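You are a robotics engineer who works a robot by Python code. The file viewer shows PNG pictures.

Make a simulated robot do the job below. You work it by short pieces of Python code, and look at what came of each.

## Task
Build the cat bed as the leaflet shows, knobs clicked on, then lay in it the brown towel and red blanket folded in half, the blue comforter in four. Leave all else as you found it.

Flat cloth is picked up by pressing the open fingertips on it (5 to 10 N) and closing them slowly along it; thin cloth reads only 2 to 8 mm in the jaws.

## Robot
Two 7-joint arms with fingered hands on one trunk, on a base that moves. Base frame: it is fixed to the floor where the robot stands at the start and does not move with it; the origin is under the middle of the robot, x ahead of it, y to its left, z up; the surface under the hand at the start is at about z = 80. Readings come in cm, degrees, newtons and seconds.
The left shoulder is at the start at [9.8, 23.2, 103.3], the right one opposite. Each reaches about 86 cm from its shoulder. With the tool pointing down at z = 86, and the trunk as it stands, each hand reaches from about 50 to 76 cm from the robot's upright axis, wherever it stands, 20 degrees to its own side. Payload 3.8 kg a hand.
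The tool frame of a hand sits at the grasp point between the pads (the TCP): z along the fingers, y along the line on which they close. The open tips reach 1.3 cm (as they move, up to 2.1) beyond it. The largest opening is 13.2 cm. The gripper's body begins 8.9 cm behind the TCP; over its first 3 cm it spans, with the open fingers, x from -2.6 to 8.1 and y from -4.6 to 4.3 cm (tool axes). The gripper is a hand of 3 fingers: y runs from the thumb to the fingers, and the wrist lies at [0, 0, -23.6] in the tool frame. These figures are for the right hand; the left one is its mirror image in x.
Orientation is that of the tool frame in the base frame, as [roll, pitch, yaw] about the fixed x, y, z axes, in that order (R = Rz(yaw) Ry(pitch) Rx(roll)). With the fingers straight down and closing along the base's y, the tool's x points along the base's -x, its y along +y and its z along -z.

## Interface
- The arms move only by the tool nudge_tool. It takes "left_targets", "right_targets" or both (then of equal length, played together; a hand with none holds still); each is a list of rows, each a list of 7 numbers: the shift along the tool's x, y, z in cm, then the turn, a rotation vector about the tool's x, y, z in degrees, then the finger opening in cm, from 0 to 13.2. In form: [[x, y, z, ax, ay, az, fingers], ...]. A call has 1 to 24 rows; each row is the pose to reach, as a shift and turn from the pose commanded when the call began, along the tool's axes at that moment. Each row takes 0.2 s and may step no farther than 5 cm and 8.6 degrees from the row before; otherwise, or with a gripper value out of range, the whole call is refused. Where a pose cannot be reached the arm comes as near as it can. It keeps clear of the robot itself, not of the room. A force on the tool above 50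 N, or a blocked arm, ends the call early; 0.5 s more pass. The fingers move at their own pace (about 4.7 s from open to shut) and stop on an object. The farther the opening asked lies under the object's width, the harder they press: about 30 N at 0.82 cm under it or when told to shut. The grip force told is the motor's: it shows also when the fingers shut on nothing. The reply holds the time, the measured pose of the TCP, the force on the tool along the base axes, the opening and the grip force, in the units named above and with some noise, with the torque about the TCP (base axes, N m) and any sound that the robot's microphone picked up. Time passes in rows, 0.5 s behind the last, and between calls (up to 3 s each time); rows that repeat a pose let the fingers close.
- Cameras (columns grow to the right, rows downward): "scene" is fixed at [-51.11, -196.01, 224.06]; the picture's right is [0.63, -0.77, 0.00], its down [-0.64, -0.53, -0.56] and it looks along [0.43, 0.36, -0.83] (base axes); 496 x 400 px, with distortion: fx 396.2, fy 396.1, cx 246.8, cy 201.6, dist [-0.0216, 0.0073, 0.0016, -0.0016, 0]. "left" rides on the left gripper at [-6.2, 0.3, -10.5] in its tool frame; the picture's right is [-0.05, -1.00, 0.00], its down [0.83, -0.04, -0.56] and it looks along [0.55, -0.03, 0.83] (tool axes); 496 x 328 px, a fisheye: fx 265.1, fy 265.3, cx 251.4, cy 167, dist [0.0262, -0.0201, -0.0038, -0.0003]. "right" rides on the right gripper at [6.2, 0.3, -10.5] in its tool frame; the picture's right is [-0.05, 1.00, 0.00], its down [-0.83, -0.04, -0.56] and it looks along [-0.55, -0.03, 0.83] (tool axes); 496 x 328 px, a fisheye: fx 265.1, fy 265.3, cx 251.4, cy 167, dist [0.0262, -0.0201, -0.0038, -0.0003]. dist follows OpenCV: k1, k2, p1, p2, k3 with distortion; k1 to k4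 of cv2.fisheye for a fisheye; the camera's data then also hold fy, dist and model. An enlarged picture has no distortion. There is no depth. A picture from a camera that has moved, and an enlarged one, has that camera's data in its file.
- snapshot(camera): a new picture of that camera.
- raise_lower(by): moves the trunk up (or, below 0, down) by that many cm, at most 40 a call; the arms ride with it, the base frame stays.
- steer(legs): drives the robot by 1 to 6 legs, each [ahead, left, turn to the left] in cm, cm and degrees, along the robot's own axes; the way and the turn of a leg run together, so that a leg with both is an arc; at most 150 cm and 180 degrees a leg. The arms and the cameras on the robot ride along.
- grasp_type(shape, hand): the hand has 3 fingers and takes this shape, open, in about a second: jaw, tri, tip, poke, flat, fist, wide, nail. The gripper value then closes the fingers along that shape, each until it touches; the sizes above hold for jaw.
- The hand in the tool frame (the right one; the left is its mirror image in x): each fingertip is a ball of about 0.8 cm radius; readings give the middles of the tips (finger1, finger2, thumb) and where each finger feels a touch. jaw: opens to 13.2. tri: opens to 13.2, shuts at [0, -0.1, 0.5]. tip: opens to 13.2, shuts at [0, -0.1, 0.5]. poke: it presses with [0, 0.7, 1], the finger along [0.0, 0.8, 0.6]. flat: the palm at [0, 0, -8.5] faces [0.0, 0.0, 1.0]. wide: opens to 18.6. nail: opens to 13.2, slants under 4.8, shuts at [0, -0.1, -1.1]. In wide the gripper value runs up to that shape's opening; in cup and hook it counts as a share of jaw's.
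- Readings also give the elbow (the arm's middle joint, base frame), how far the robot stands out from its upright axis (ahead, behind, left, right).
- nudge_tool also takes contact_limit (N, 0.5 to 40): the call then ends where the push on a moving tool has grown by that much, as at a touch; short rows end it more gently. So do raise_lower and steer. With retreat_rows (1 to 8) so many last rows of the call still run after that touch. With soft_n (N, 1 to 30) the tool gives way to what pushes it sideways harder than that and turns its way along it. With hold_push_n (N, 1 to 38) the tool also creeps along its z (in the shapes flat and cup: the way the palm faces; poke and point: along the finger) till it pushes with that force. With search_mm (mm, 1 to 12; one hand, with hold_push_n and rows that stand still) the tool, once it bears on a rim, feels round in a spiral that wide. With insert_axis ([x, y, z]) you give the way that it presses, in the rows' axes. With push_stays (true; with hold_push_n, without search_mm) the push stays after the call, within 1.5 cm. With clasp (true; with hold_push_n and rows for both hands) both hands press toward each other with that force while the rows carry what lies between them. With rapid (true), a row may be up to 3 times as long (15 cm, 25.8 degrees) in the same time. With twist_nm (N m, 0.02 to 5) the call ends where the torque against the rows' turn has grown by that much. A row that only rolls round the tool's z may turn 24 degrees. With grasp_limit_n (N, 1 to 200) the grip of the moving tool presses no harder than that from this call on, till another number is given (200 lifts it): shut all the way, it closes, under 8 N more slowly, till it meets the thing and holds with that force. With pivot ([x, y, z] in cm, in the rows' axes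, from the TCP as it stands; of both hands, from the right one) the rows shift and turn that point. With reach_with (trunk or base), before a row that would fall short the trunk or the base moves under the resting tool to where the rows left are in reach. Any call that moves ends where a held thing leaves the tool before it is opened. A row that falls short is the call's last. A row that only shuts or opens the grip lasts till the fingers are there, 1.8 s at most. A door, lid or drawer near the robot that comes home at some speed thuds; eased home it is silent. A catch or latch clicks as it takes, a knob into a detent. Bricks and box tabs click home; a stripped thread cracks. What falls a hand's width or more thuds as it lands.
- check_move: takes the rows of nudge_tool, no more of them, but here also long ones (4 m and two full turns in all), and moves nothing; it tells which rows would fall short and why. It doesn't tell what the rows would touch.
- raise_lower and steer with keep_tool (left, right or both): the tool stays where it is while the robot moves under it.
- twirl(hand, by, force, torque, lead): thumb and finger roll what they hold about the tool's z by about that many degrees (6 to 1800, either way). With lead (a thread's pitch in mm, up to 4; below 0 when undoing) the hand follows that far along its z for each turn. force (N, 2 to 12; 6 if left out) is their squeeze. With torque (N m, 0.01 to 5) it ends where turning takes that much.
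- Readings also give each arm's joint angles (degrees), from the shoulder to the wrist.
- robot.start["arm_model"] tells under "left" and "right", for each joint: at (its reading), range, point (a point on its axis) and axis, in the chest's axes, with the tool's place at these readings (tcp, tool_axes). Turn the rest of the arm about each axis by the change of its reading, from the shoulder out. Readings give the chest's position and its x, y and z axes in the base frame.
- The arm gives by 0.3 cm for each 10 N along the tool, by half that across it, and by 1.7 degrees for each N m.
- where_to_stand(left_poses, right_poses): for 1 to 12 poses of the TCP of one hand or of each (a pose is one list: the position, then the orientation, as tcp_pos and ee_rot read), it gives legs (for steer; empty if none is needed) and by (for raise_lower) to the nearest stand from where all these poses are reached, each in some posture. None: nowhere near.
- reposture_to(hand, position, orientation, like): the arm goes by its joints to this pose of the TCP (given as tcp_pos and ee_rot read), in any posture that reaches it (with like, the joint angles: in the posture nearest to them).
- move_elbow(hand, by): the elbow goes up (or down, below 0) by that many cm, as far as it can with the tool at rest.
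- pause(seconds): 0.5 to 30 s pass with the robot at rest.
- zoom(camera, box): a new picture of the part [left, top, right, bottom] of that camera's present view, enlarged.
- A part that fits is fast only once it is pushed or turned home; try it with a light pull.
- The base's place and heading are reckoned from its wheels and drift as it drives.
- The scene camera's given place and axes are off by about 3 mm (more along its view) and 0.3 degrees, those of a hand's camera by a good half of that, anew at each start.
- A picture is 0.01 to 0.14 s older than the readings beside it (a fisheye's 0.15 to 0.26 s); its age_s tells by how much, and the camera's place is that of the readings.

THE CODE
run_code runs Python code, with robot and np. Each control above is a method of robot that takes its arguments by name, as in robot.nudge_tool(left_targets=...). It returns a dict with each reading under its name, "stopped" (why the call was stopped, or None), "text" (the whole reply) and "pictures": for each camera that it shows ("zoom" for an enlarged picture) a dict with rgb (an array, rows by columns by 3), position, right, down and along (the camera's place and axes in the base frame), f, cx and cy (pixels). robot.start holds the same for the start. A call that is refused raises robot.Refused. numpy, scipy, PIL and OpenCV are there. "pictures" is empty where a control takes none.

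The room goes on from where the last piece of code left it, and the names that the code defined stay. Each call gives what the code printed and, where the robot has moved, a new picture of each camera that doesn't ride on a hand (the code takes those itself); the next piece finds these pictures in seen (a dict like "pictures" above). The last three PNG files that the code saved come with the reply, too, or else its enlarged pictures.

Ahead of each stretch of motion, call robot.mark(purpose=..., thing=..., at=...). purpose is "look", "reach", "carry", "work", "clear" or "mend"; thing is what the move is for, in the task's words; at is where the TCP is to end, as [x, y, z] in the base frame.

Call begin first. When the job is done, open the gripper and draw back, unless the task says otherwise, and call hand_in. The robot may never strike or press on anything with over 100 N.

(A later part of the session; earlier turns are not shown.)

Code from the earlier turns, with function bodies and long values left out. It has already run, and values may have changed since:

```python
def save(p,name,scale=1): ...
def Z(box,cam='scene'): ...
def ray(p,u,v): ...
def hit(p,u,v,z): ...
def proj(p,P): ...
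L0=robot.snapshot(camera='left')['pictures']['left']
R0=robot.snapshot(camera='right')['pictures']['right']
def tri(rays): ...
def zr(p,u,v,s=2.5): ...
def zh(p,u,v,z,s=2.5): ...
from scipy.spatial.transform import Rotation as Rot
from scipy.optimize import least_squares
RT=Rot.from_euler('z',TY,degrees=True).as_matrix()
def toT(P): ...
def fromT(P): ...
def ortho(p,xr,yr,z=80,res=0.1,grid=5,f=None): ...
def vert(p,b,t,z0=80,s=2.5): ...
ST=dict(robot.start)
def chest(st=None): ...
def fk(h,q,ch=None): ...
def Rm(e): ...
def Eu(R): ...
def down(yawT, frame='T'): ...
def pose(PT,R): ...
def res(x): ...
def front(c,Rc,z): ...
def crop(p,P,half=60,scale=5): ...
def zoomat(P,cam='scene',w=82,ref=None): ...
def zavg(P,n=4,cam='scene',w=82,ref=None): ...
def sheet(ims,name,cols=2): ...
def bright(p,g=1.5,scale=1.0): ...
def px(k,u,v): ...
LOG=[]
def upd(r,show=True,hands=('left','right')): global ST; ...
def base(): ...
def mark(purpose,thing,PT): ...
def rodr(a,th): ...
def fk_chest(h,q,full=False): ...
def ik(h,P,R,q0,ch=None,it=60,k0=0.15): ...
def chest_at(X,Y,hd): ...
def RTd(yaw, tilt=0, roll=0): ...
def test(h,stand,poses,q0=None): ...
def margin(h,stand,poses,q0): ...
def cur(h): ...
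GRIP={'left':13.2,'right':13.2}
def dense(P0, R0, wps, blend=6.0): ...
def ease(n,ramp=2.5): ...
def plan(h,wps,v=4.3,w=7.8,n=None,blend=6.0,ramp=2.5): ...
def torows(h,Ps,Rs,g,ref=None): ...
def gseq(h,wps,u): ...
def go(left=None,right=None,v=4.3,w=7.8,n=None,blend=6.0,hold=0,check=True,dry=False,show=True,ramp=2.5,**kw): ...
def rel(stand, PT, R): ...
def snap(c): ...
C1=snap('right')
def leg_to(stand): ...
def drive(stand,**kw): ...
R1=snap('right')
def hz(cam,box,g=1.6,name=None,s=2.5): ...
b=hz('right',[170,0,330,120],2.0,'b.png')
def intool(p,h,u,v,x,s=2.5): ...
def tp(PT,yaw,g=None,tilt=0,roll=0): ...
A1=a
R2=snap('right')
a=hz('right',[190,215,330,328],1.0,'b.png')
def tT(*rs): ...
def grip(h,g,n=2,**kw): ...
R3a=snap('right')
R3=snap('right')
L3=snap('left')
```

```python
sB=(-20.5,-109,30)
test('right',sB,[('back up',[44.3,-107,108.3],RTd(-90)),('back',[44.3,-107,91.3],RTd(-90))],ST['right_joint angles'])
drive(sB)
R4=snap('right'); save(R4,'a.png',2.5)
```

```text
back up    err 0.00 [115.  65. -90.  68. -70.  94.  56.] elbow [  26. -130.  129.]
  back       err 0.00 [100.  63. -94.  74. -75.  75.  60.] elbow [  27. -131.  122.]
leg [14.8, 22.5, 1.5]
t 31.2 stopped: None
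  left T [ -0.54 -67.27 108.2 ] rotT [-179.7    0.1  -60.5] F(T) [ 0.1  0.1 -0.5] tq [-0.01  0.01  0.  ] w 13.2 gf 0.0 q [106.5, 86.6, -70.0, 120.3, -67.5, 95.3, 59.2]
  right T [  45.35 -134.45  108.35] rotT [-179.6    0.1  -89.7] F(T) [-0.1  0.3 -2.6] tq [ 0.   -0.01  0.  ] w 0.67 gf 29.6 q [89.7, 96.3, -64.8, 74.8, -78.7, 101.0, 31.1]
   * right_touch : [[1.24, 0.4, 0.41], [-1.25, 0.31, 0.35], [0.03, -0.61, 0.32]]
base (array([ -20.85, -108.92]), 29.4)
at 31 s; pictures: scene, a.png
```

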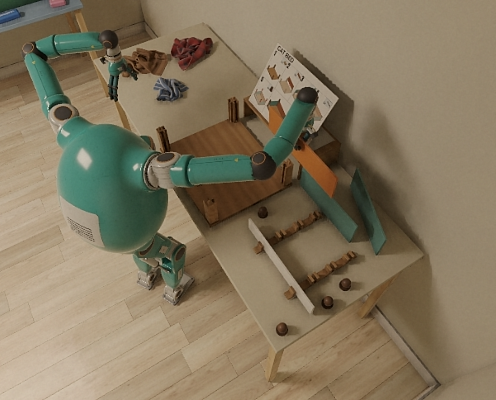

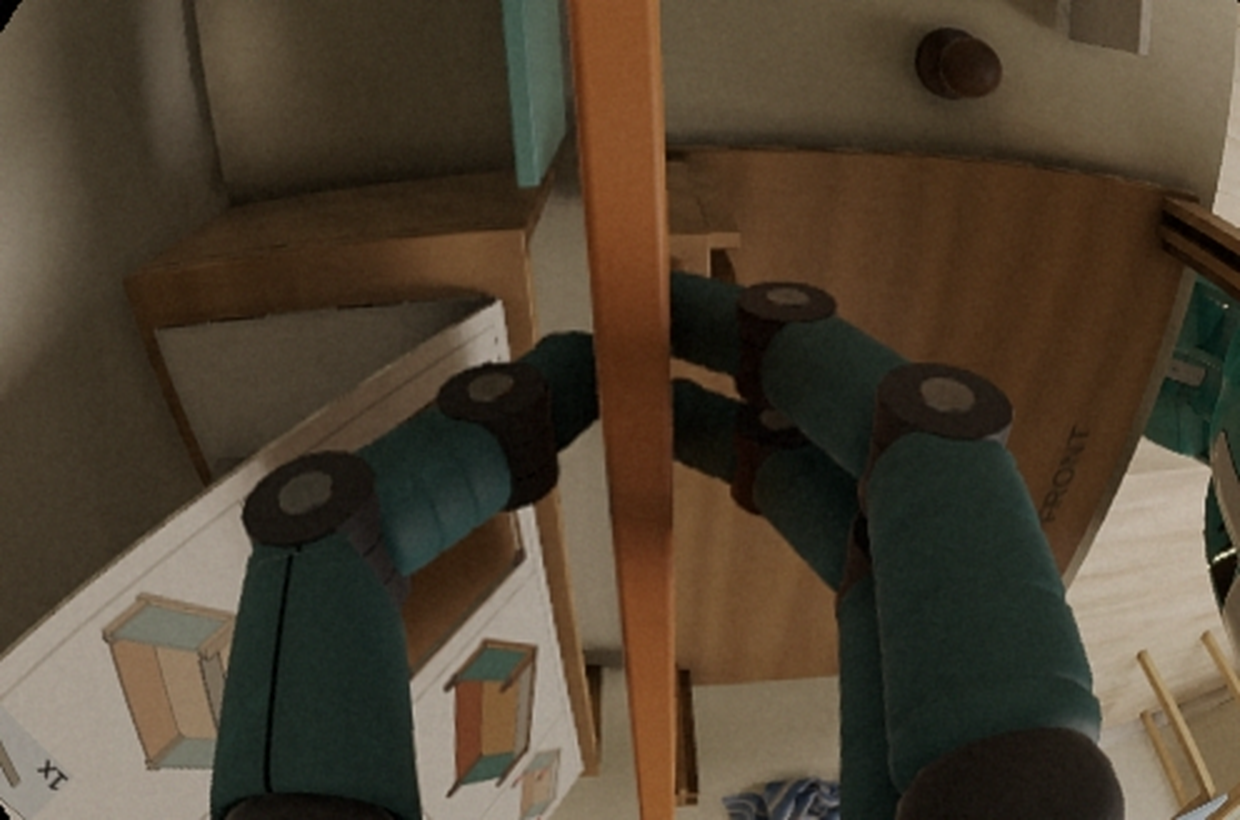

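```python
a=hz('right',[255,60,315,120],1.0,'a.png',2); b=hz('right',[245,260,305,328],1.0,'b.png',2)
print(a['rgb'].shape,b['rgb'].shape)
```

```text
(496, 496, 3) (496, 496, 3)
at 31 s; pictures: a.png, b.png
```

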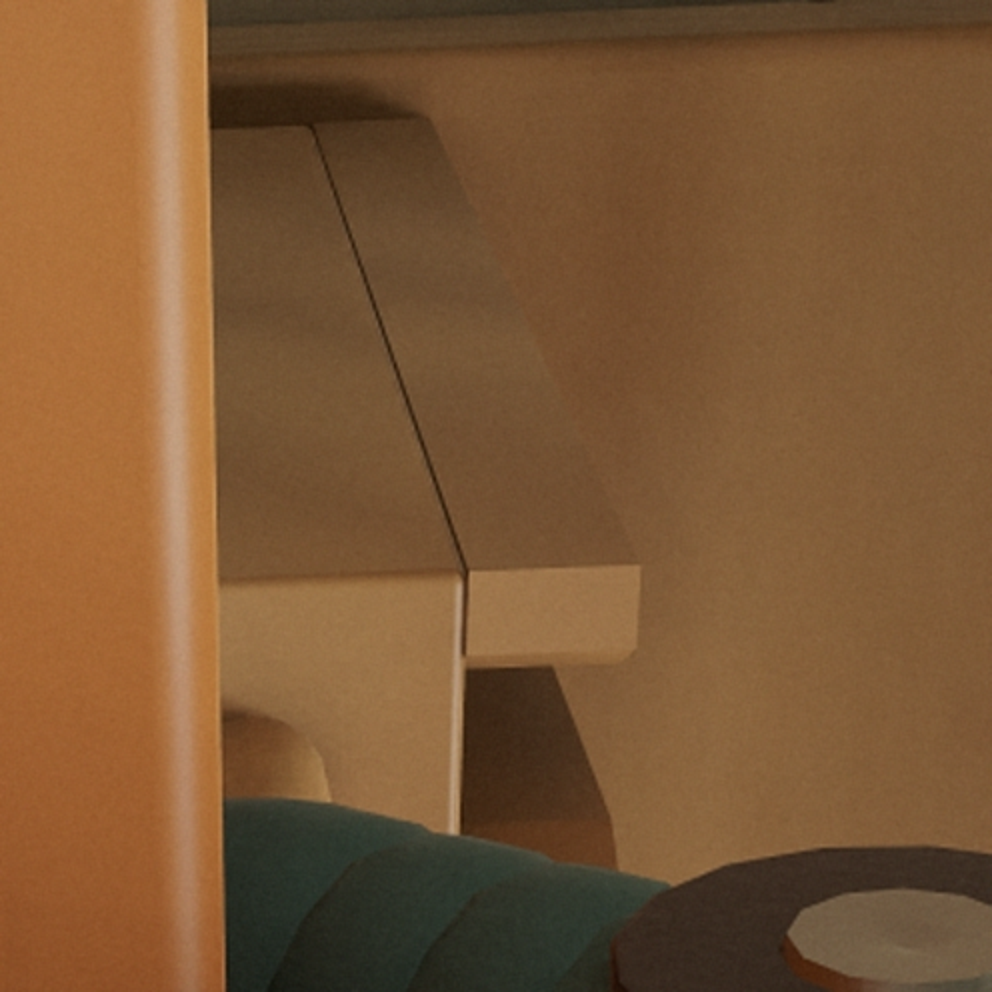

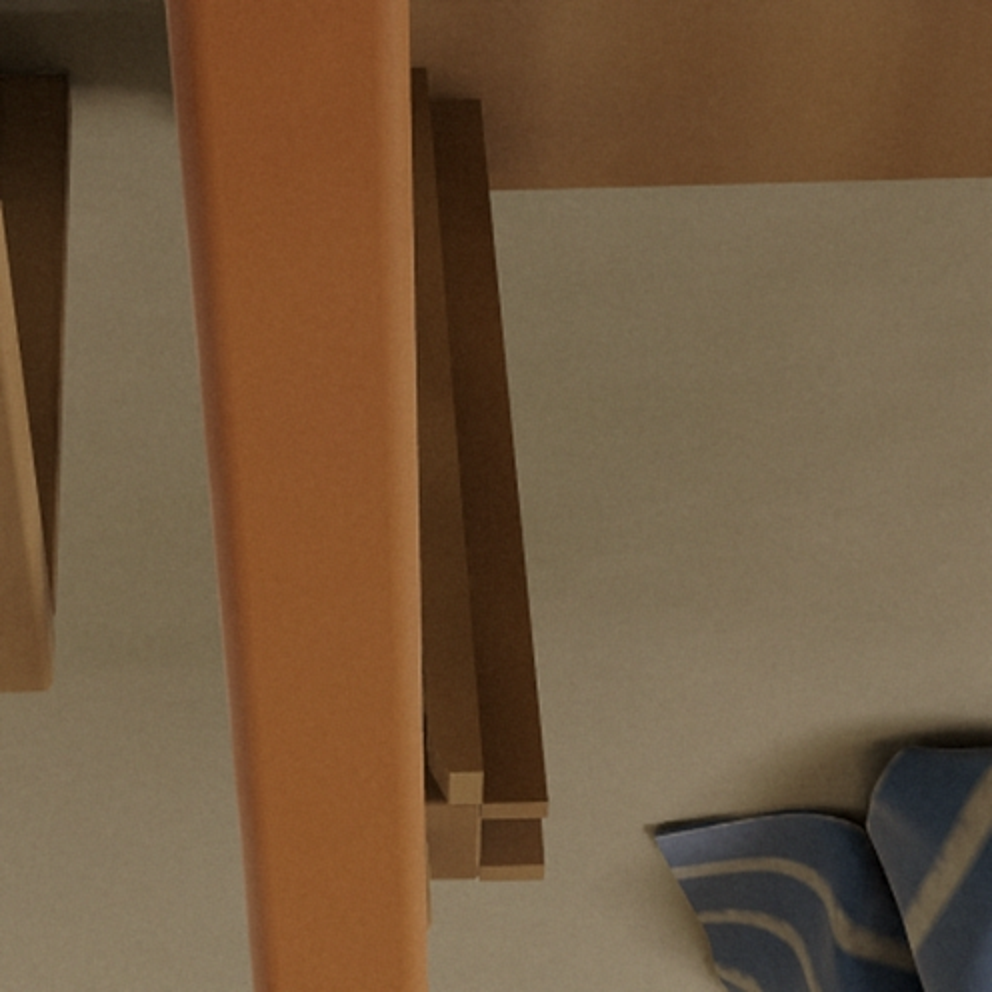

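```python
for z in (94.5,94.8,95.1):
    p1=toT(zh(a,640,565,z,2)); p1c=toT(zh(a,467,570,z,2)); p2=toT(zh(b,548,801,z,2)); p2c=toT(zh(b,483,804,z,2)); p3=toT(zh(b,543,878,z,2))
    print(z,p1,p1c,p2,p2c,p3,np.linalg.norm(p1-p2))
for z in (81.2,81.5,81.8):
    p1=toT(zh(a,427,117,z,2)); p2=toT(zh(b,481,99,z,2)); print(z,p1,p2,np.linalg.norm(p1-p2))
P,R=cur('right')
def intoolz(p,h,u,v,z,s=2.5):
    P,R=cur(h); o,d=zr(p,u,v,s); o=R.T@(o-P); d=R.T@d; return o+d*(z-o[2])/d[2]
for z in (-2.8,-3.1):
    print('panel top in tool',[intoolz(R4,'right',*uv,z) for uv in [(568,2),(660,2),(640,818),(676,818)]],[intoolz(b,'right',*uv,z,2) for uv in [(166,1),(409,1),(253,990),(429,990)]])
s1=hz('scene',[255,95,355,200],1.2,'c.png')
```

```text
94.5 [  41.37 -132.53   94.5 ] [  42.51 -132.55   94.5 ] [ 41.79 -85.08  94.5 ] [ 42.91 -85.    94.5 ] [ 41.83 -82.21  94.5 ] 47.45469692374584
94.8 [  41.41 -132.63   94.8 ] [  42.54 -132.65   94.8 ] [ 41.83 -85.76  94.8 ] [ 42.93 -85.69  94.8 ] [ 41.87 -82.93  94.8 ] 46.86883646789715
95.1 [  41.46 -132.73   95.1 ] [  42.57 -132.75   95.1 ] [ 41.87 -86.45  95.1 ] [ 42.96 -86.38  95.1 ] [ 41.91 -83.65  95.1 ] 46.28297601204844
81.2 [  41.59 -132.6    81.2 ] [ 41.97 -85.51  81.2 ] 47.08998000743462
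81.5 [  41.61 -132.66   81.5 ] [ 41.99 -85.95  81.5 ] 46.714262081843415
81.8 [  41.64 -132.73   81.8 ] [ 42.02 -86.39  81.8 ] 46.33854415625216
panel top in tool [array([ 6.36, -0.42, -2.8 ]), array([ 6.3 ,  0.56, -2.8 ]), array([-12.96,  -0.48,  -2.8 ]), array([-13.06,   0.56,  -2.8 ])] [array([-4.39, -0.44, -2.8 ]), array([-4.45,  0.56, -2.8 ]), array([-13.59,  -0.47,  -2.8 ]), array([-13.64,   0.56,  -2.8 ])]
panel top in tool [array([ 6.35, -0.4 , -3.1 ]), array([ 6.29,  0.55, -3.1 ]), array([-12.22,  -0.45,  -3.1 ]), array([-12.31,   0.55,  -3.1 ])] [array([-3.99, -0.41, -3.1 ]), array([-4.04,  0.54, -3.1 ]), array([-12.82,  -0.44,  -3.1 ]), array([-12.87,   0.55,  -3.1 ])]
at 31 s; pictures: c.png
```

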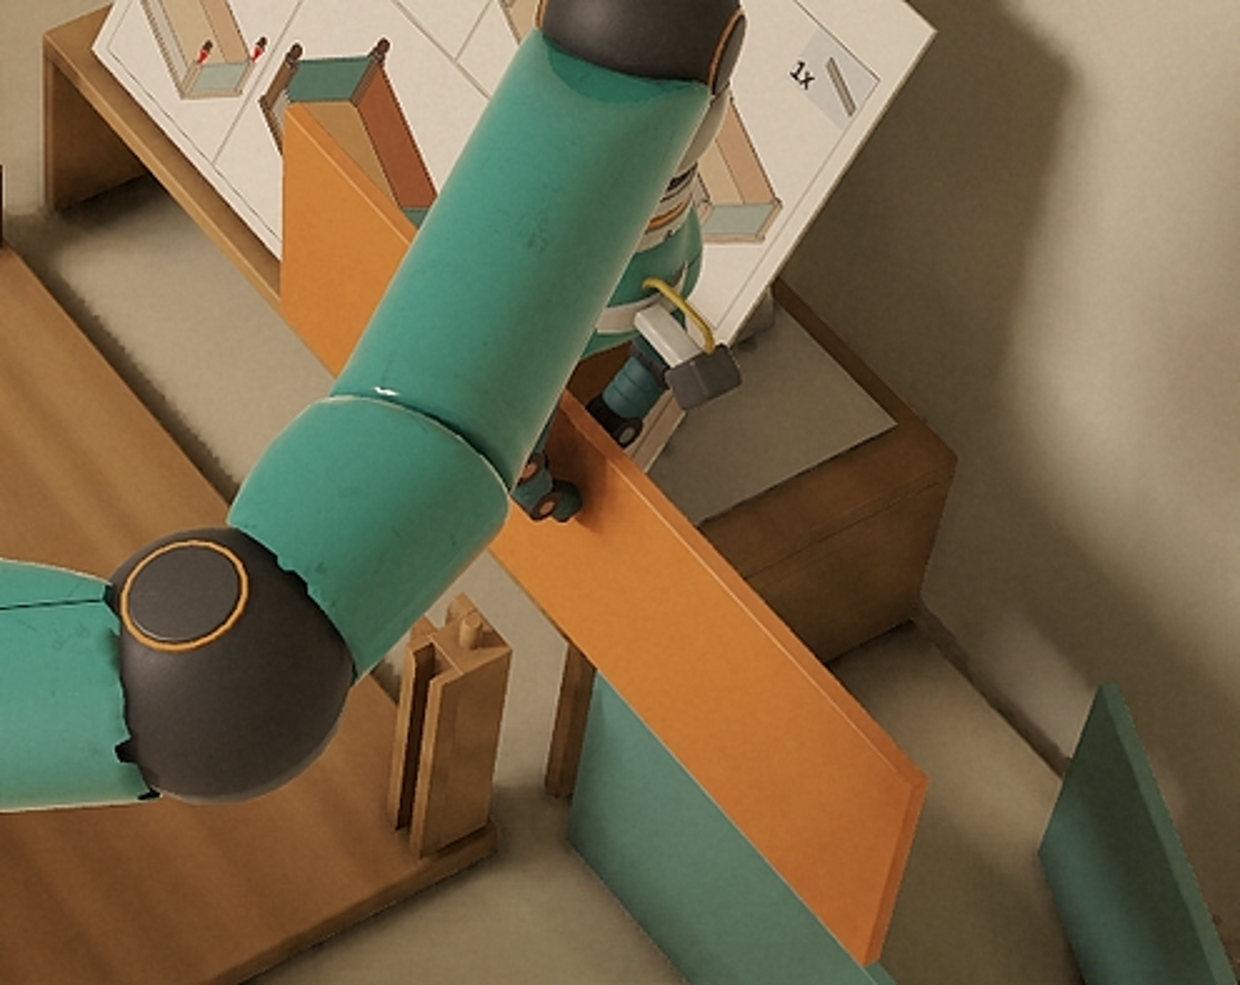

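```python
rs=[robot.snapshot(camera='right') for i in range(6)]
print(rs[0]['text']); print(rs[0].keys())
for r in rs:
    p=r['pictures']['right']; print(np.round(p['position'],3).tolist(),np.round(p['along'],4).tolist(),np.round(p['right'],4).tolist())
P,R=cur('right'); p=rs[0]['pictures']['right']
print((R.T@(p['position']-P)).round(3).tolist(),(R.T@p['along']).round(4).tolist(),(R.T@p['right']).round(4).tolist())
for nm,p,i in (('R0',R0,None),):
    P=np.array(robot.start['right_tcp_pos']); R=Rm(robot.start['right_ee_rot'])
    print((R.T@(p['position']-P)).round(3).tolist(),(R.T@p['along']).round(4).tolist(),(R.T@p['right']).round(4).tolist())
```

```text
taken
dict_keys(['stopped', 'text', 'taken', 'pictures'])
[40.36, -151.74, 118.8] [0.2142, 0.5147, -0.8302] [-0.9275, 0.3737, -0.0076]
[40.36, -151.74, 118.8] [0.2142, 0.5147, -0.8302] [-0.9275, 0.3737, -0.0076]
[40.36, -151.74, 118.8] [0.2142, 0.5147, -0.8302] [-0.9275, 0.3737, -0.0076]
[40.36, -151.74, 118.8] [0.2142, 0.5147, -0.8302] [-0.9275, 0.3737, -0.0076]
[40.36, -151.74, 118.8] [0.2142, 0.5147, -0.8302] [-0.9275, 0.3737, -0.0076]
[40.36, -151.74, 118.8] [0.2142, 0.5147, -0.8302] [-0.9275, 0.3737, -0.0076]
[6.056, 0.226, -10.462] [-0.5549, -0.0301, 0.8314] [-0.0531, 0.9986, 0.0007]
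[6.04, 0.371, -10.474] [-0.5559, -0.0286, 0.8307] [-0.052, 0.9987, -0.0005]
at 31 s; pictures: none, as the robot has not moved
```

```python
MS={'left':[],'right':[]}
def camT(p):
    return np.array(p['position'],float),Rot.from_matrix(np.stack([p['right'],p['down'],p['along']],1)).as_matrix()
def addms(h,p,st):
    c,Rc=camT(p); P=np.array(st[h+'_tcp_pos']); R=Rm(st[h+'_ee_rot']); MS[h].append((R.T@(c-P),R.T@Rc))
addms('right',R0,robot.start); addms('left',L0,robot.start)
def logat(t): return [l for l in LOG if abs(l.get('t',-1)-t)<0.06][-1]
for p,t in ((C1,9.9),(R1,21.0),(R2,23.1),(R3a,25.6),(R3,28.7),(R4,31.2)): addms('right',p,logat(t))
addms('left',L3,logat(28.7))
print(np.array([m[0] for m in MS['right']]))
print(np.degrees((Rot.from_matrix([m[1] for m in MS['right']])*Rot.from_matrix([m[1] for m in MS['right']]).mean().inv()).as_rotvec()))
_CUR={}
def cur(h):
    key=(ST['t'],len(LOG))
    if _CUR.get(h,(None,))[0]!=key:
        p=snap(h); addms(h,p,ST); c,Rc=camT(p)
        mp=np.mean([m[0] for m in MS[h]],0); mR=Rot.from_matrix([m[1] for m in MS[h]]).mean().as_matrix()
        R=Rc@mR.T; _CUR[h]=(key,c-R@mp,R,p)
    return _CUR[h][1].copy(),_CUR[h][2].copy()
def where(h):
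    P,R=cur(h); print(h,'T',toT(P),'rotT',Eu(RT.T@R).round(2))
where('right')
go(right=[tp([44.4,-110,108.3],-90.4),tp([44.2,-107.5,106.0],-90.47)],blend=3)
where('right')
R5=snap('right')
a=zoomat(fromT([44.3,-129,95]),w=30); b=zoomat(fromT([44.3,-85,95]),w=30)
bright(a,1.2,2).save('a.png'); bright(b,1.2,2).save('b.png'); save(R5,'c.png',2)
```

```text
[[  6.04   0.37 -10.47]
 [  6.05   0.24 -10.49]
 [  6.07   0.2  -10.5 ]
 [  6.06   0.22 -10.49]
 [  6.06   0.22 -10.49]
 [  6.05   0.23 -10.48]
 [  6.06   0.23 -10.46]]
[[-0.05 -0.06 -0.04]
 [ 0.06 -0.    0.01]
 [-0.02  0.03 -0.02]
 [-0.   -0.02  0.03]
 [ 0.01 -0.    0.04]
 [-0.01  0.04 -0.04]
 [ 0.01  0.01  0.02]]
right T [  45.37 -134.46  108.33] rotT [-179.59    0.09  -89.72]
t 33.4 stopped: None
  right T [  44.18 -107.67  105.98] rotT [179.9   0.  -90.2] F(T) [ 0.  -0.1 -2.6] tq [0.05 0.02 0.01] w 0.67 gf 29.7 q [98.7, 63.4, -64.7, 69.6, -85.2, 102.5, 58.9]
   * right_touch : [[1.29, 0.34, 0.42], [-1.24, 0.27, 0.37], [0.05, -0.52, 0.31]]
   * right joints allow a turn about the tool's z of : [110.0, -230.0]
right T [  44.2  -107.68  105.99] rotT [179.87  -0.03 -90.24]
at 33 s; pictures: scene, a.png, b.png, c.png
```

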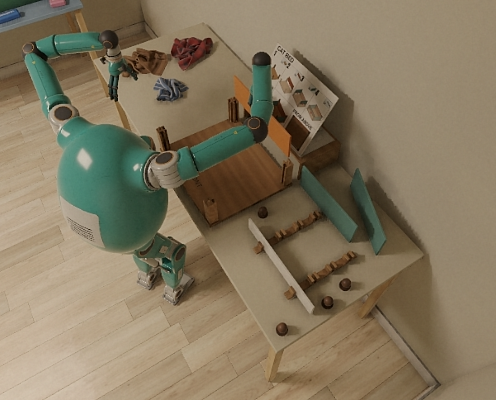

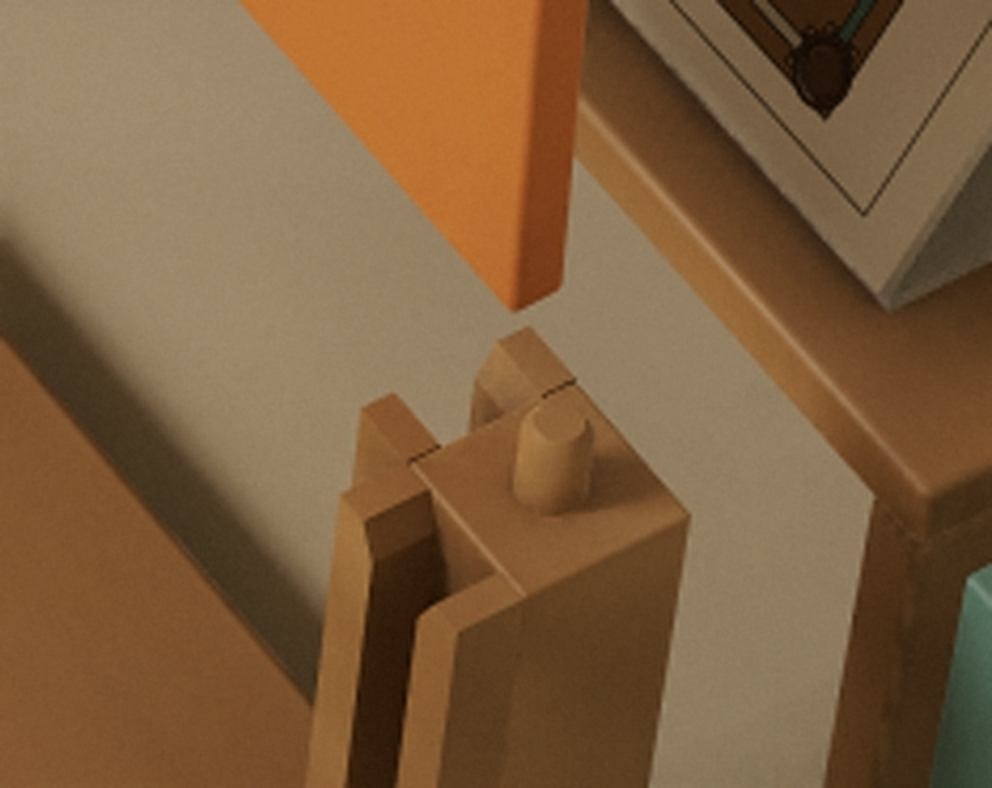

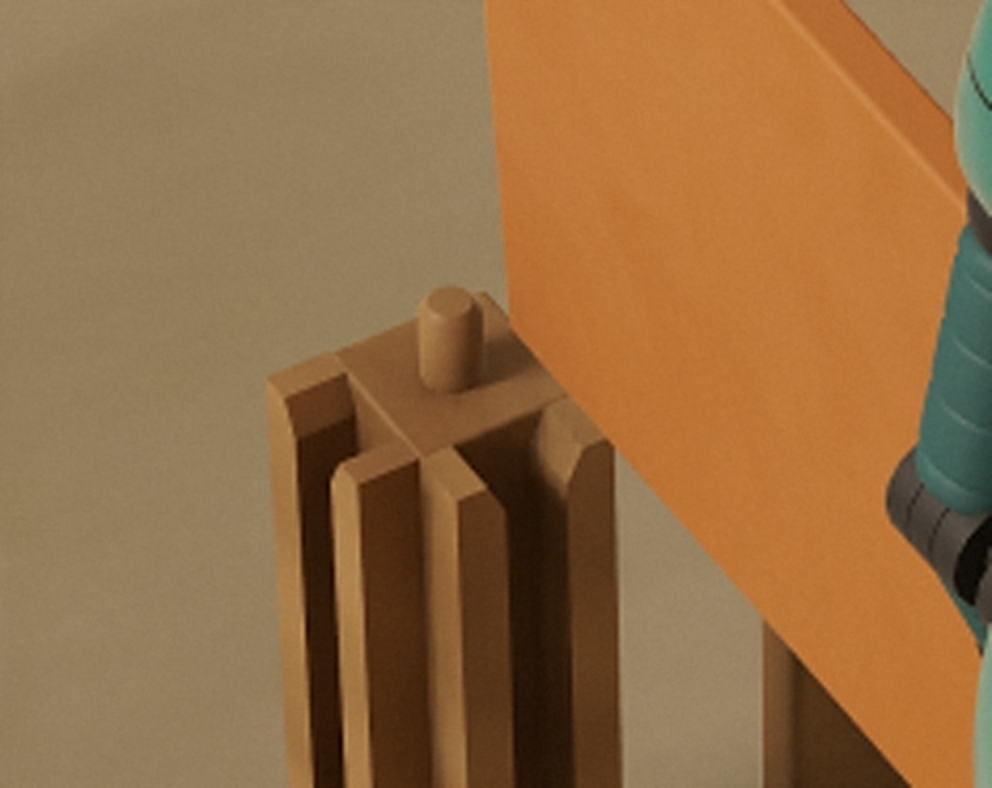

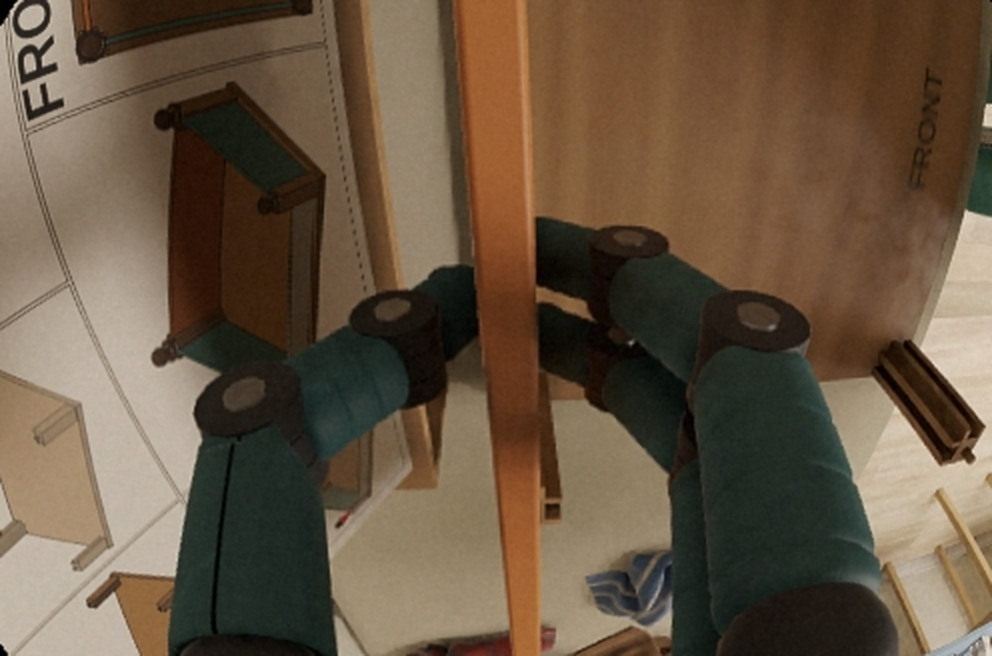

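```python
for z in (95.7,96.0,96.3,96.6):
    print(z,'R front',toT(zh(a,513,314,z,2)),'R back',toT(zh(a,563,289,z,2)),'L front',toT(zh(b,511,326,z,2)))
print('grooves: BR',toT(zh(a,439,447,94.5,2)),toT(zh(a,542,397,94.5,2)),' BL',toT(zh(b,455,446,94.5,2)),toT(zh(b,545,406,94.5,2)))
c=zoomat(fromT([44.3,-129,102]),w=45); d=zoomat(fromT([44.3,-85,102]),w=45)
bright(c,1.2,2).save('a.png'); bright(d,1.2,2).save('b.png')
```

```text
95.7 R front [  44.93 -128.38   95.7 ] R back [  45.78 -128.37   95.7 ] L front [ 44.92 -84.47  95.7 ]
96.0 R front [  44.77 -128.58   96.  ] R back [  45.61 -128.57   96.  ] L front [ 44.76 -84.77  96.  ]
96.3 R front [  44.6  -128.77   96.3 ] R back [  45.44 -128.76   96.3 ] L front [ 44.59 -85.06  96.3 ]
96.6 R front [  44.43 -128.97   96.6 ] R back [  45.27 -128.96   96.6 ] L front [ 44.42 -85.36  96.6 ]
grooves: BR [  43.37 -129.03   94.5 ] [  45.09 -129.04   94.5 ]  BL [ 43.47 -85.17  94.5 ] [ 45.12 -85.12  94.5 ]
at 33 s; pictures: a.png, b.png
```

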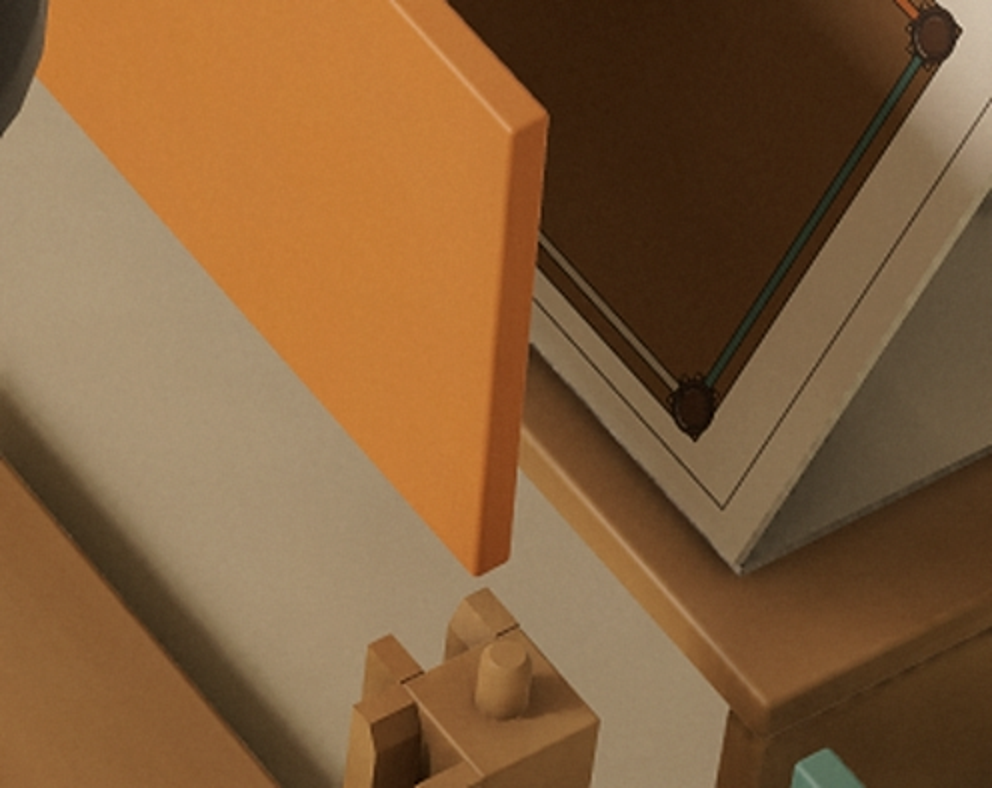

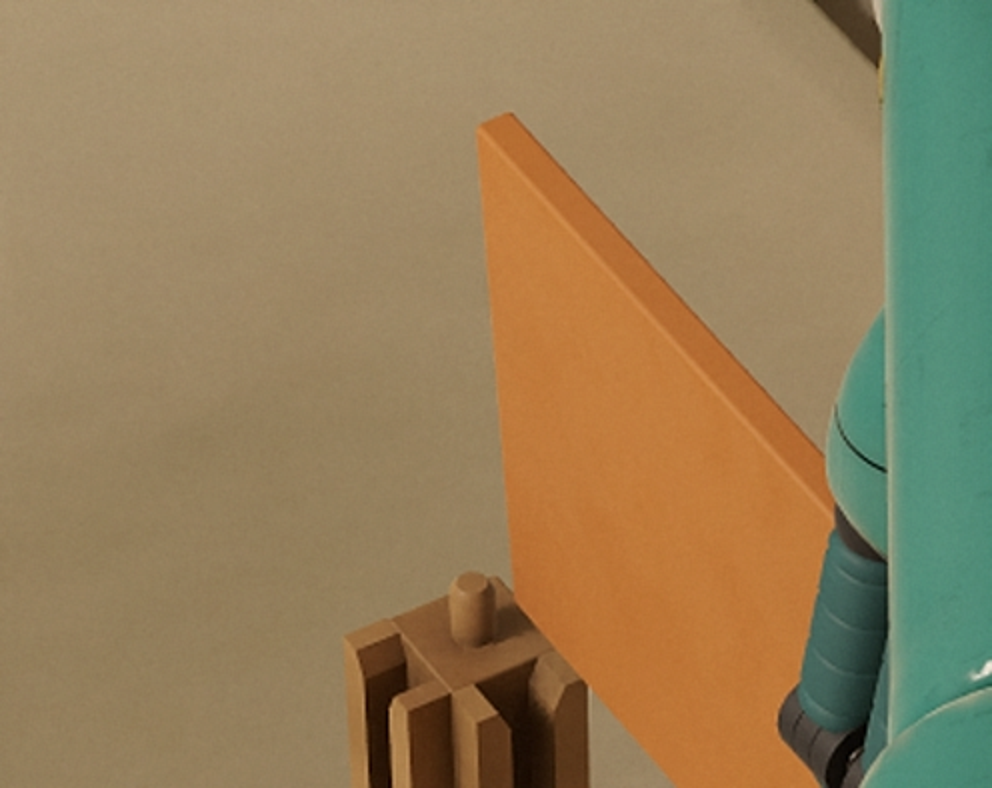

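```python
def fitpanel(obs,L,H,th,x0,zc,along='Y',sz=0.15):
    # obs: (picture,u,v,scale,(a,b,c)); a along the panel (+-1), b across (+-1), c up (0/1)
    def corners(x,abc):
        a,b,c=abc; loc=np.array([b*th/2,a*L/2,c*H]) if along=='Y' else np.array([a*L/2,b*th/2,c*H])
        return x[:3]+Rot.from_rotvec(np.radians(x[3:6])).apply(loc)
    def res(x):
        out=[]
        for p,u,v,s,abc in obs:
            o,d=zr(p,u,v,s); out+=list(np.cross(fromT(corners(x,abc))-o,d)/0.03)
        return out+[(x[2]-zc)/sz]
    f=least_squares(res,list(x0)+[0,0,0]); x=f.x
    print('bottom middle',x[:3],'rot XYZ',x[3:],'rms',np.sqrt(np.mean(f.fun**2))*0.03)
    print(' ends bottom',corners(x,(-1,0,0)),corners(x,(1,0,0)),' top middle',corners(x,(0,0,1)))
    return x
obs=[(a,513,314,2,(-1,-1,0)),(a,563,289,2,(-1,1,0)),(b,511,326,2,(1,-1,0)),(c,512,133,2,(-1,-1,1)),(c,550,115,2,(-1,1,1)),(d,476,127,2,(1,-1,1)),(d,511,111,2,(1,1,1))]
for L in (43.1,43.3,43.5): x=fitpanel(obs,L,12.75,0.9,[44.5,-107,96],96.0)
e=hz('right',[245,215,305,275],1.0,'a.png',2)
```

```text
bottom middle [  44.7  -107.37   96.91] rot XYZ [ 0.67 -2.66  0.38] rms 0.05736195257845757
 ends bottom [  44.85 -128.92   96.66] [ 44.55 -85.82  97.16]  top middle [  44.11 -107.52  109.65]
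bottom middle [  44.8  -107.22   96.73] rot XYZ [ 0.48 -2.59  0.27] rms 0.04780137939521316
 ends bottom [  44.91 -128.87   96.55] [ 44.7  -85.57  96.91]  top middle [  44.23 -107.32  109.47]
bottom middle [  44.9  -107.07   96.55] rot XYZ [ 0.28 -2.51  0.16] rms 0.038981653375203054
 ends bottom [  44.96 -128.82   96.45] [ 44.84 -85.32  96.66]  top middle [  44.34 -107.13  109.29]
at 33 s; pictures: a.png
```

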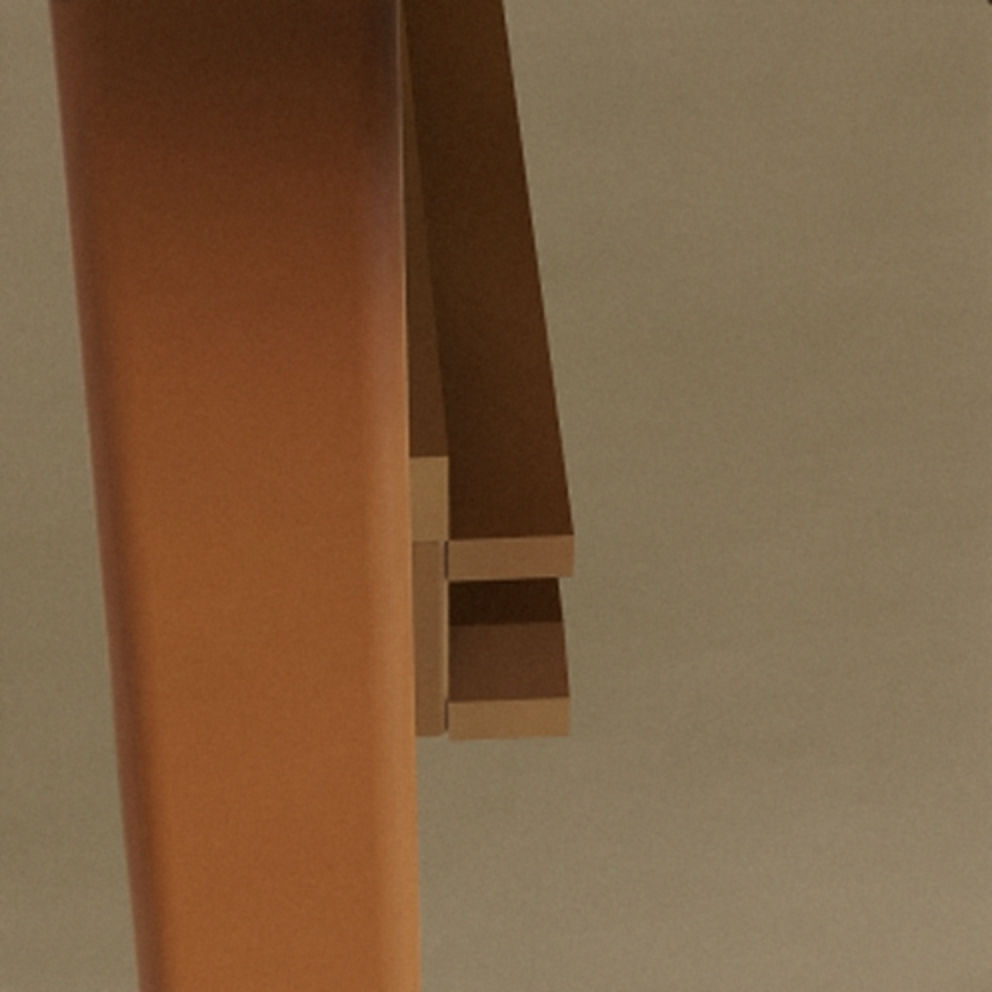

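```python
def rayT(P1,P2):
    A=fromT(P1); B=fromT(P2); return A,(B-A)/np.linalg.norm(B-A)
print(tT(zr(e,574,534,2),rayT([41.79,-85.08,94.5],[41.87,-86.45,95.1])))
print(tT(zr(e,569,736,2),rayT([41.83,-82.21,94.5],[41.91,-83.65,95.1])))
for z in (94.6,94.9): print(z,toT(zh(e,574,534,z,2)),toT(zh(e,447,541,z,2)),toT(zh(e,569,736,z,2)))
print('panel top',[toT(zh(e,*uv,109.1,2)) for uv in [(48,1),(406,1),(141,990),(421,990)]],[toT(zh(R5,*uv,109.1,2)) for uv in [(454,1),(528,1)]])
```

```text
(array([ 41.79, -87.12,  95.4 ]), [0.11, 0.11])
(array([ 41.82, -84.22,  95.35]), [0.12, 0.12])
94.6 [ 41.59 -86.1   94.6 ] [ 42.74 -86.07  94.6 ] [ 41.62 -83.17  94.6 ]
94.9 [ 41.63 -86.48  94.9 ] [ 42.76 -86.45  94.9 ] [ 41.65 -83.59  94.9 ]
panel top [array([  44.6 , -106.71,  109.1 ]), array([  43.63, -106.65,  109.1 ]), array([  44.61, -102.12,  109.1 ]), array([  43.66, -102.06,  109.1 ])] [array([  44.57, -114.04,  109.1 ]), array([  43.61, -113.98,  109.1 ])]
at 33 s; pictures: none, as the robot has not moved
```

```python
def corr(h,rotT=(0,0,0),shift=(0,0,0),pivot=(0,0,0),ref=None):
    # turn (degrees about the table axes) about a point given from the TCP in table axes, then shift
    P,R=ref or cur(h); dR=RT@Rot.from_rotvec(np.radians(rotT)).as_matrix()@RT.T; c=P+RT@np.array(pivot,float)
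    return c+dR@(P-c)+RT@np.array(shift,float),dR@R
Pc,Rc=corr('right',(0,2.55,-0.3),(0.0,0.1,0),(0,0,3.1))
Pc,Rc=corr('right',(-0.3,0,0),(0,0,0),(0,0,-9.5),ref=(Pc,Rc))
print(toT(Pc),Eu(RT.T@Rc))
dz=np.array([0,0,1.])
Ps=[Pc-0.15*dz,Pc-0.3*dz]+[Pc-k*dz for k in (0.6,0.9,1.2,1.5,1.8,2.1,2.4,2.7,3.0,3.4)]
r=upd(robot.nudge_tool(right_targets=torows('right',Ps,[Rc]*len(Ps),0),contact_limit=3),True,('right',))
where('right')
a=zoomat(fromT([44.3,-129,95]),w=30); b=zoomat(fromT([44.3,-85,95]),w=30)
bright(a,1.2,2).save('a.png'); bright(b,1.2,2).save('b.png')
```

```text
[  44.06 -107.53  106.  ] [177.33  -0.35 -90.54]
t 35.5 stopped: stopped in row 8 (right hand): the force on the tool changed by as much as was asked; the commanded pose now lies on the row's line, as far along as the tool got
  right T [  44.07 -107.51  104.58] rotT [177.5  -0.3 -90.5] F(T) [-0.1 -0.1 -2.2] tq [ 0.01  0.   -0.01] w 0.67 gf 29.6 q [97.6, 62.0, -65.0, 67.3, -84.4, 102.6, 58.1]
   * right_touch : [[1.18, 0.31, 0.42], [-1.17, 0.3, 0.4], [0.01, -0.67, 0.29]]
   * right joints allow a turn about the tool's z of : [110.0, -230.0]
   * stopped in row 8 (right hand) : the force on the tool changed by as much as was asked; the commanded pose now lies on the row's line, as far along as the tool got
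right T [  44.07 -107.51  104.58] rotT [177.54  -0.33 -90.54]
at 35 s; pictures: scene, a.png, b.png
```

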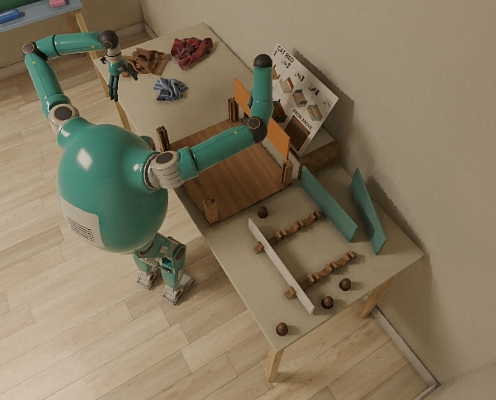

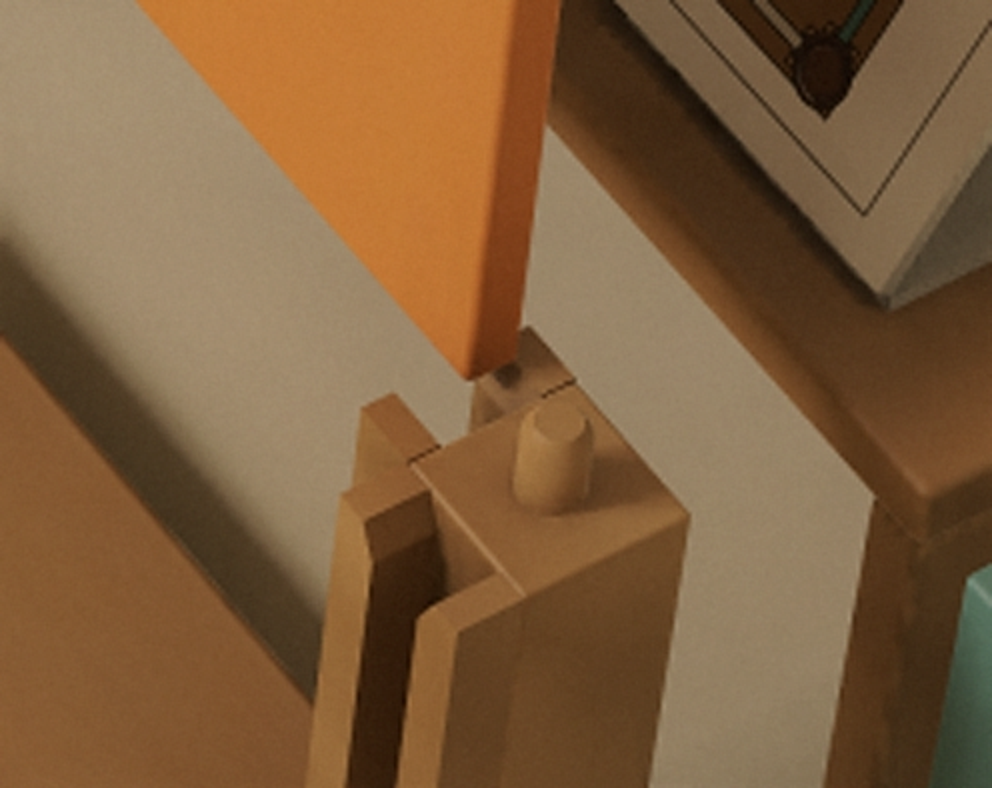

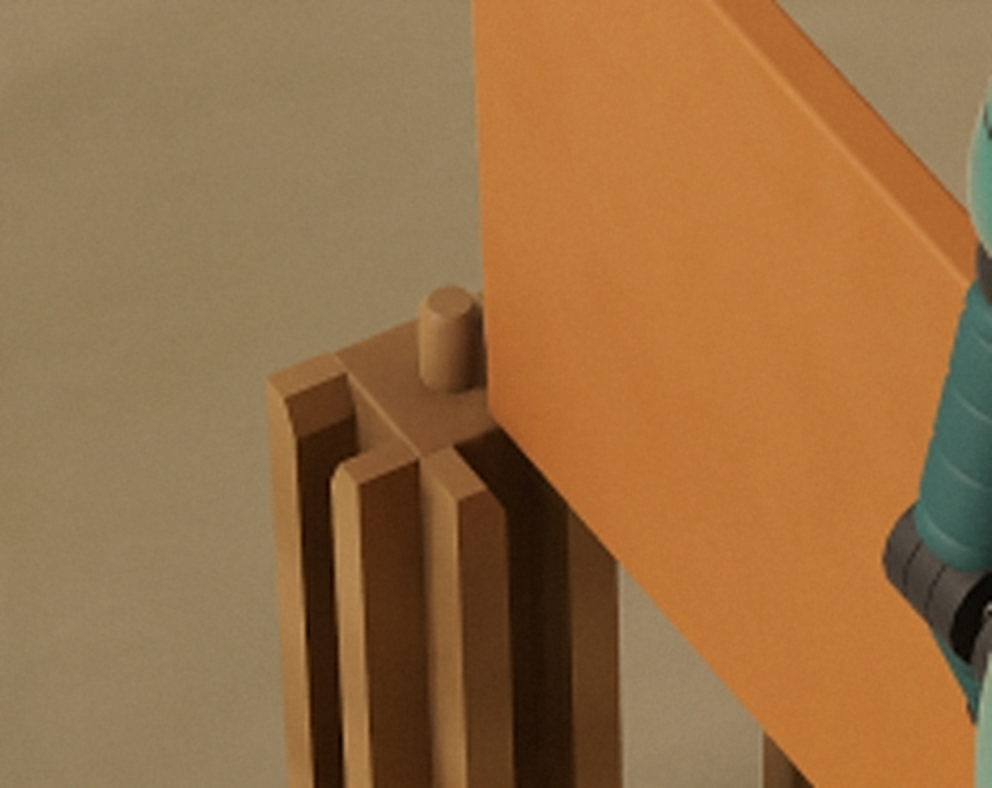

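```python
for z in (94.4,94.55,94.7,94.9):
    print(z,'R front',toT(zh(a,467,383,z,2)),'R back',toT(zh(a,518,357,z,2)),'L front',toT(zh(b,489,415,z,2)))
c=zoomat(fromT([44.3,-129,102]),w=45); d=zoomat(fromT([44.3,-85,102]),w=45)
bright(c,1.2,2).save('a.png'); bright(d,1.2,2).save('b.png')
```

```text
94.4 R front [  44.4  -128.22   94.4 ] R back [  45.27 -128.21   94.4 ] L front [ 44.33 -84.74  94.4 ]
94.55 R front [  44.32 -128.32   94.55] R back [  45.19 -128.3    94.55] L front [ 44.25 -84.89  94.55]
94.7 R front [  44.24 -128.42   94.7 ] R back [  45.11 -128.4    94.7 ] L front [ 44.16 -85.04  94.7 ]
94.9 R front [  44.13 -128.55   94.9 ] R back [  45.   -128.53   94.9 ] L front [ 44.05 -85.24  94.9 ]
at 35 s; pictures: a.png, b.png
```

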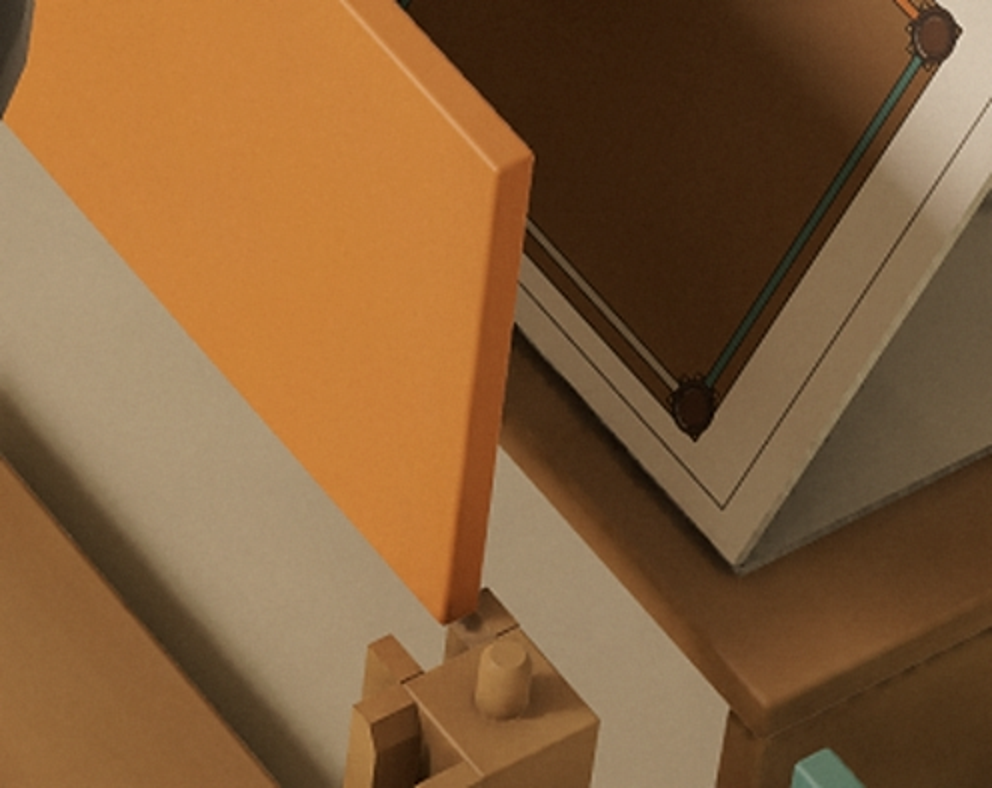

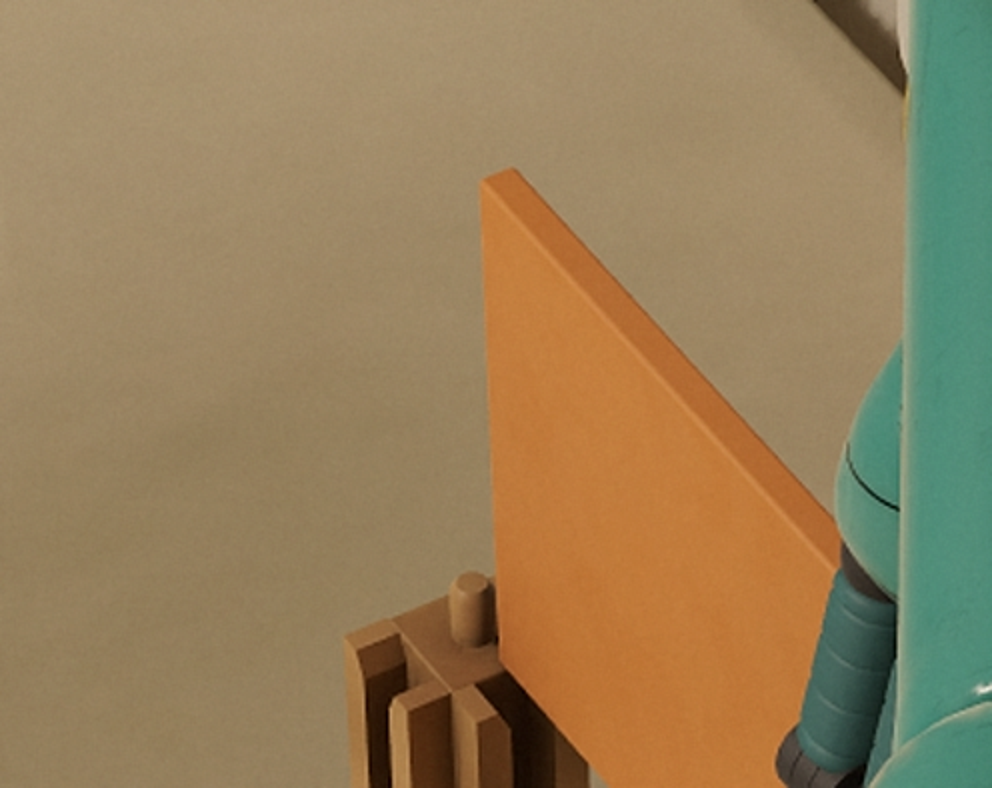

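```python
obs=[(a,467,383,2,(-1,-1,0)),(a,518,357,2,(-1,1,0)),(b,489,415,2,(1,-1,0)),(c,496,172,2,(-1,-1,1)),(c,535,155,2,(-1,1,1)),(d,480,182,2,(1,-1,1)),(d,514,166,2,(1,1,1))]
for H in (12.6,12.75,12.9,13.0): x=fitpanel(obs,43.43,H,0.88,[44.5,-107,94.6],94.58,sz=0.03)
# the post itself as a plumb reference
zb=zoomat(fromT([44.3,-131,88]),w=45); bright(zb,1.3,2).save('a.png')
```

```text
bottom middle [  44.72 -106.48   94.66] rot XYZ [0.03 0.1  0.11] rms 0.08419351181255835
 ends bottom [  44.76 -128.2    94.64] [ 44.67 -84.77  94.67]  top middle [  44.74 -106.49  107.26]
bottom middle [  44.71 -106.53   94.63] rot XYZ [ 0.04 -0.14  0.11] rms 0.05545332150800985
 ends bottom [  44.75 -128.25   94.61] [ 44.67 -84.82  94.64]  top middle [  44.68 -106.54  107.38]
bottom middle [  44.71 -106.58   94.6 ] rot XYZ [ 0.05 -0.38  0.1 ] rms 0.027807577792753908
 ends bottom [  44.75 -128.29   94.58] [ 44.67 -84.86  94.62]  top middle [  44.63 -106.59  107.5 ]
bottom middle [  44.71 -106.61   94.58] rot XYZ [ 0.05 -0.53  0.09] rms 0.013613212045987859
 ends bottom [  44.75 -128.32   94.56] [ 44.68 -84.89  94.6 ]  top middle [  44.59 -106.62  107.58]
at 35 s; pictures: a.png
```

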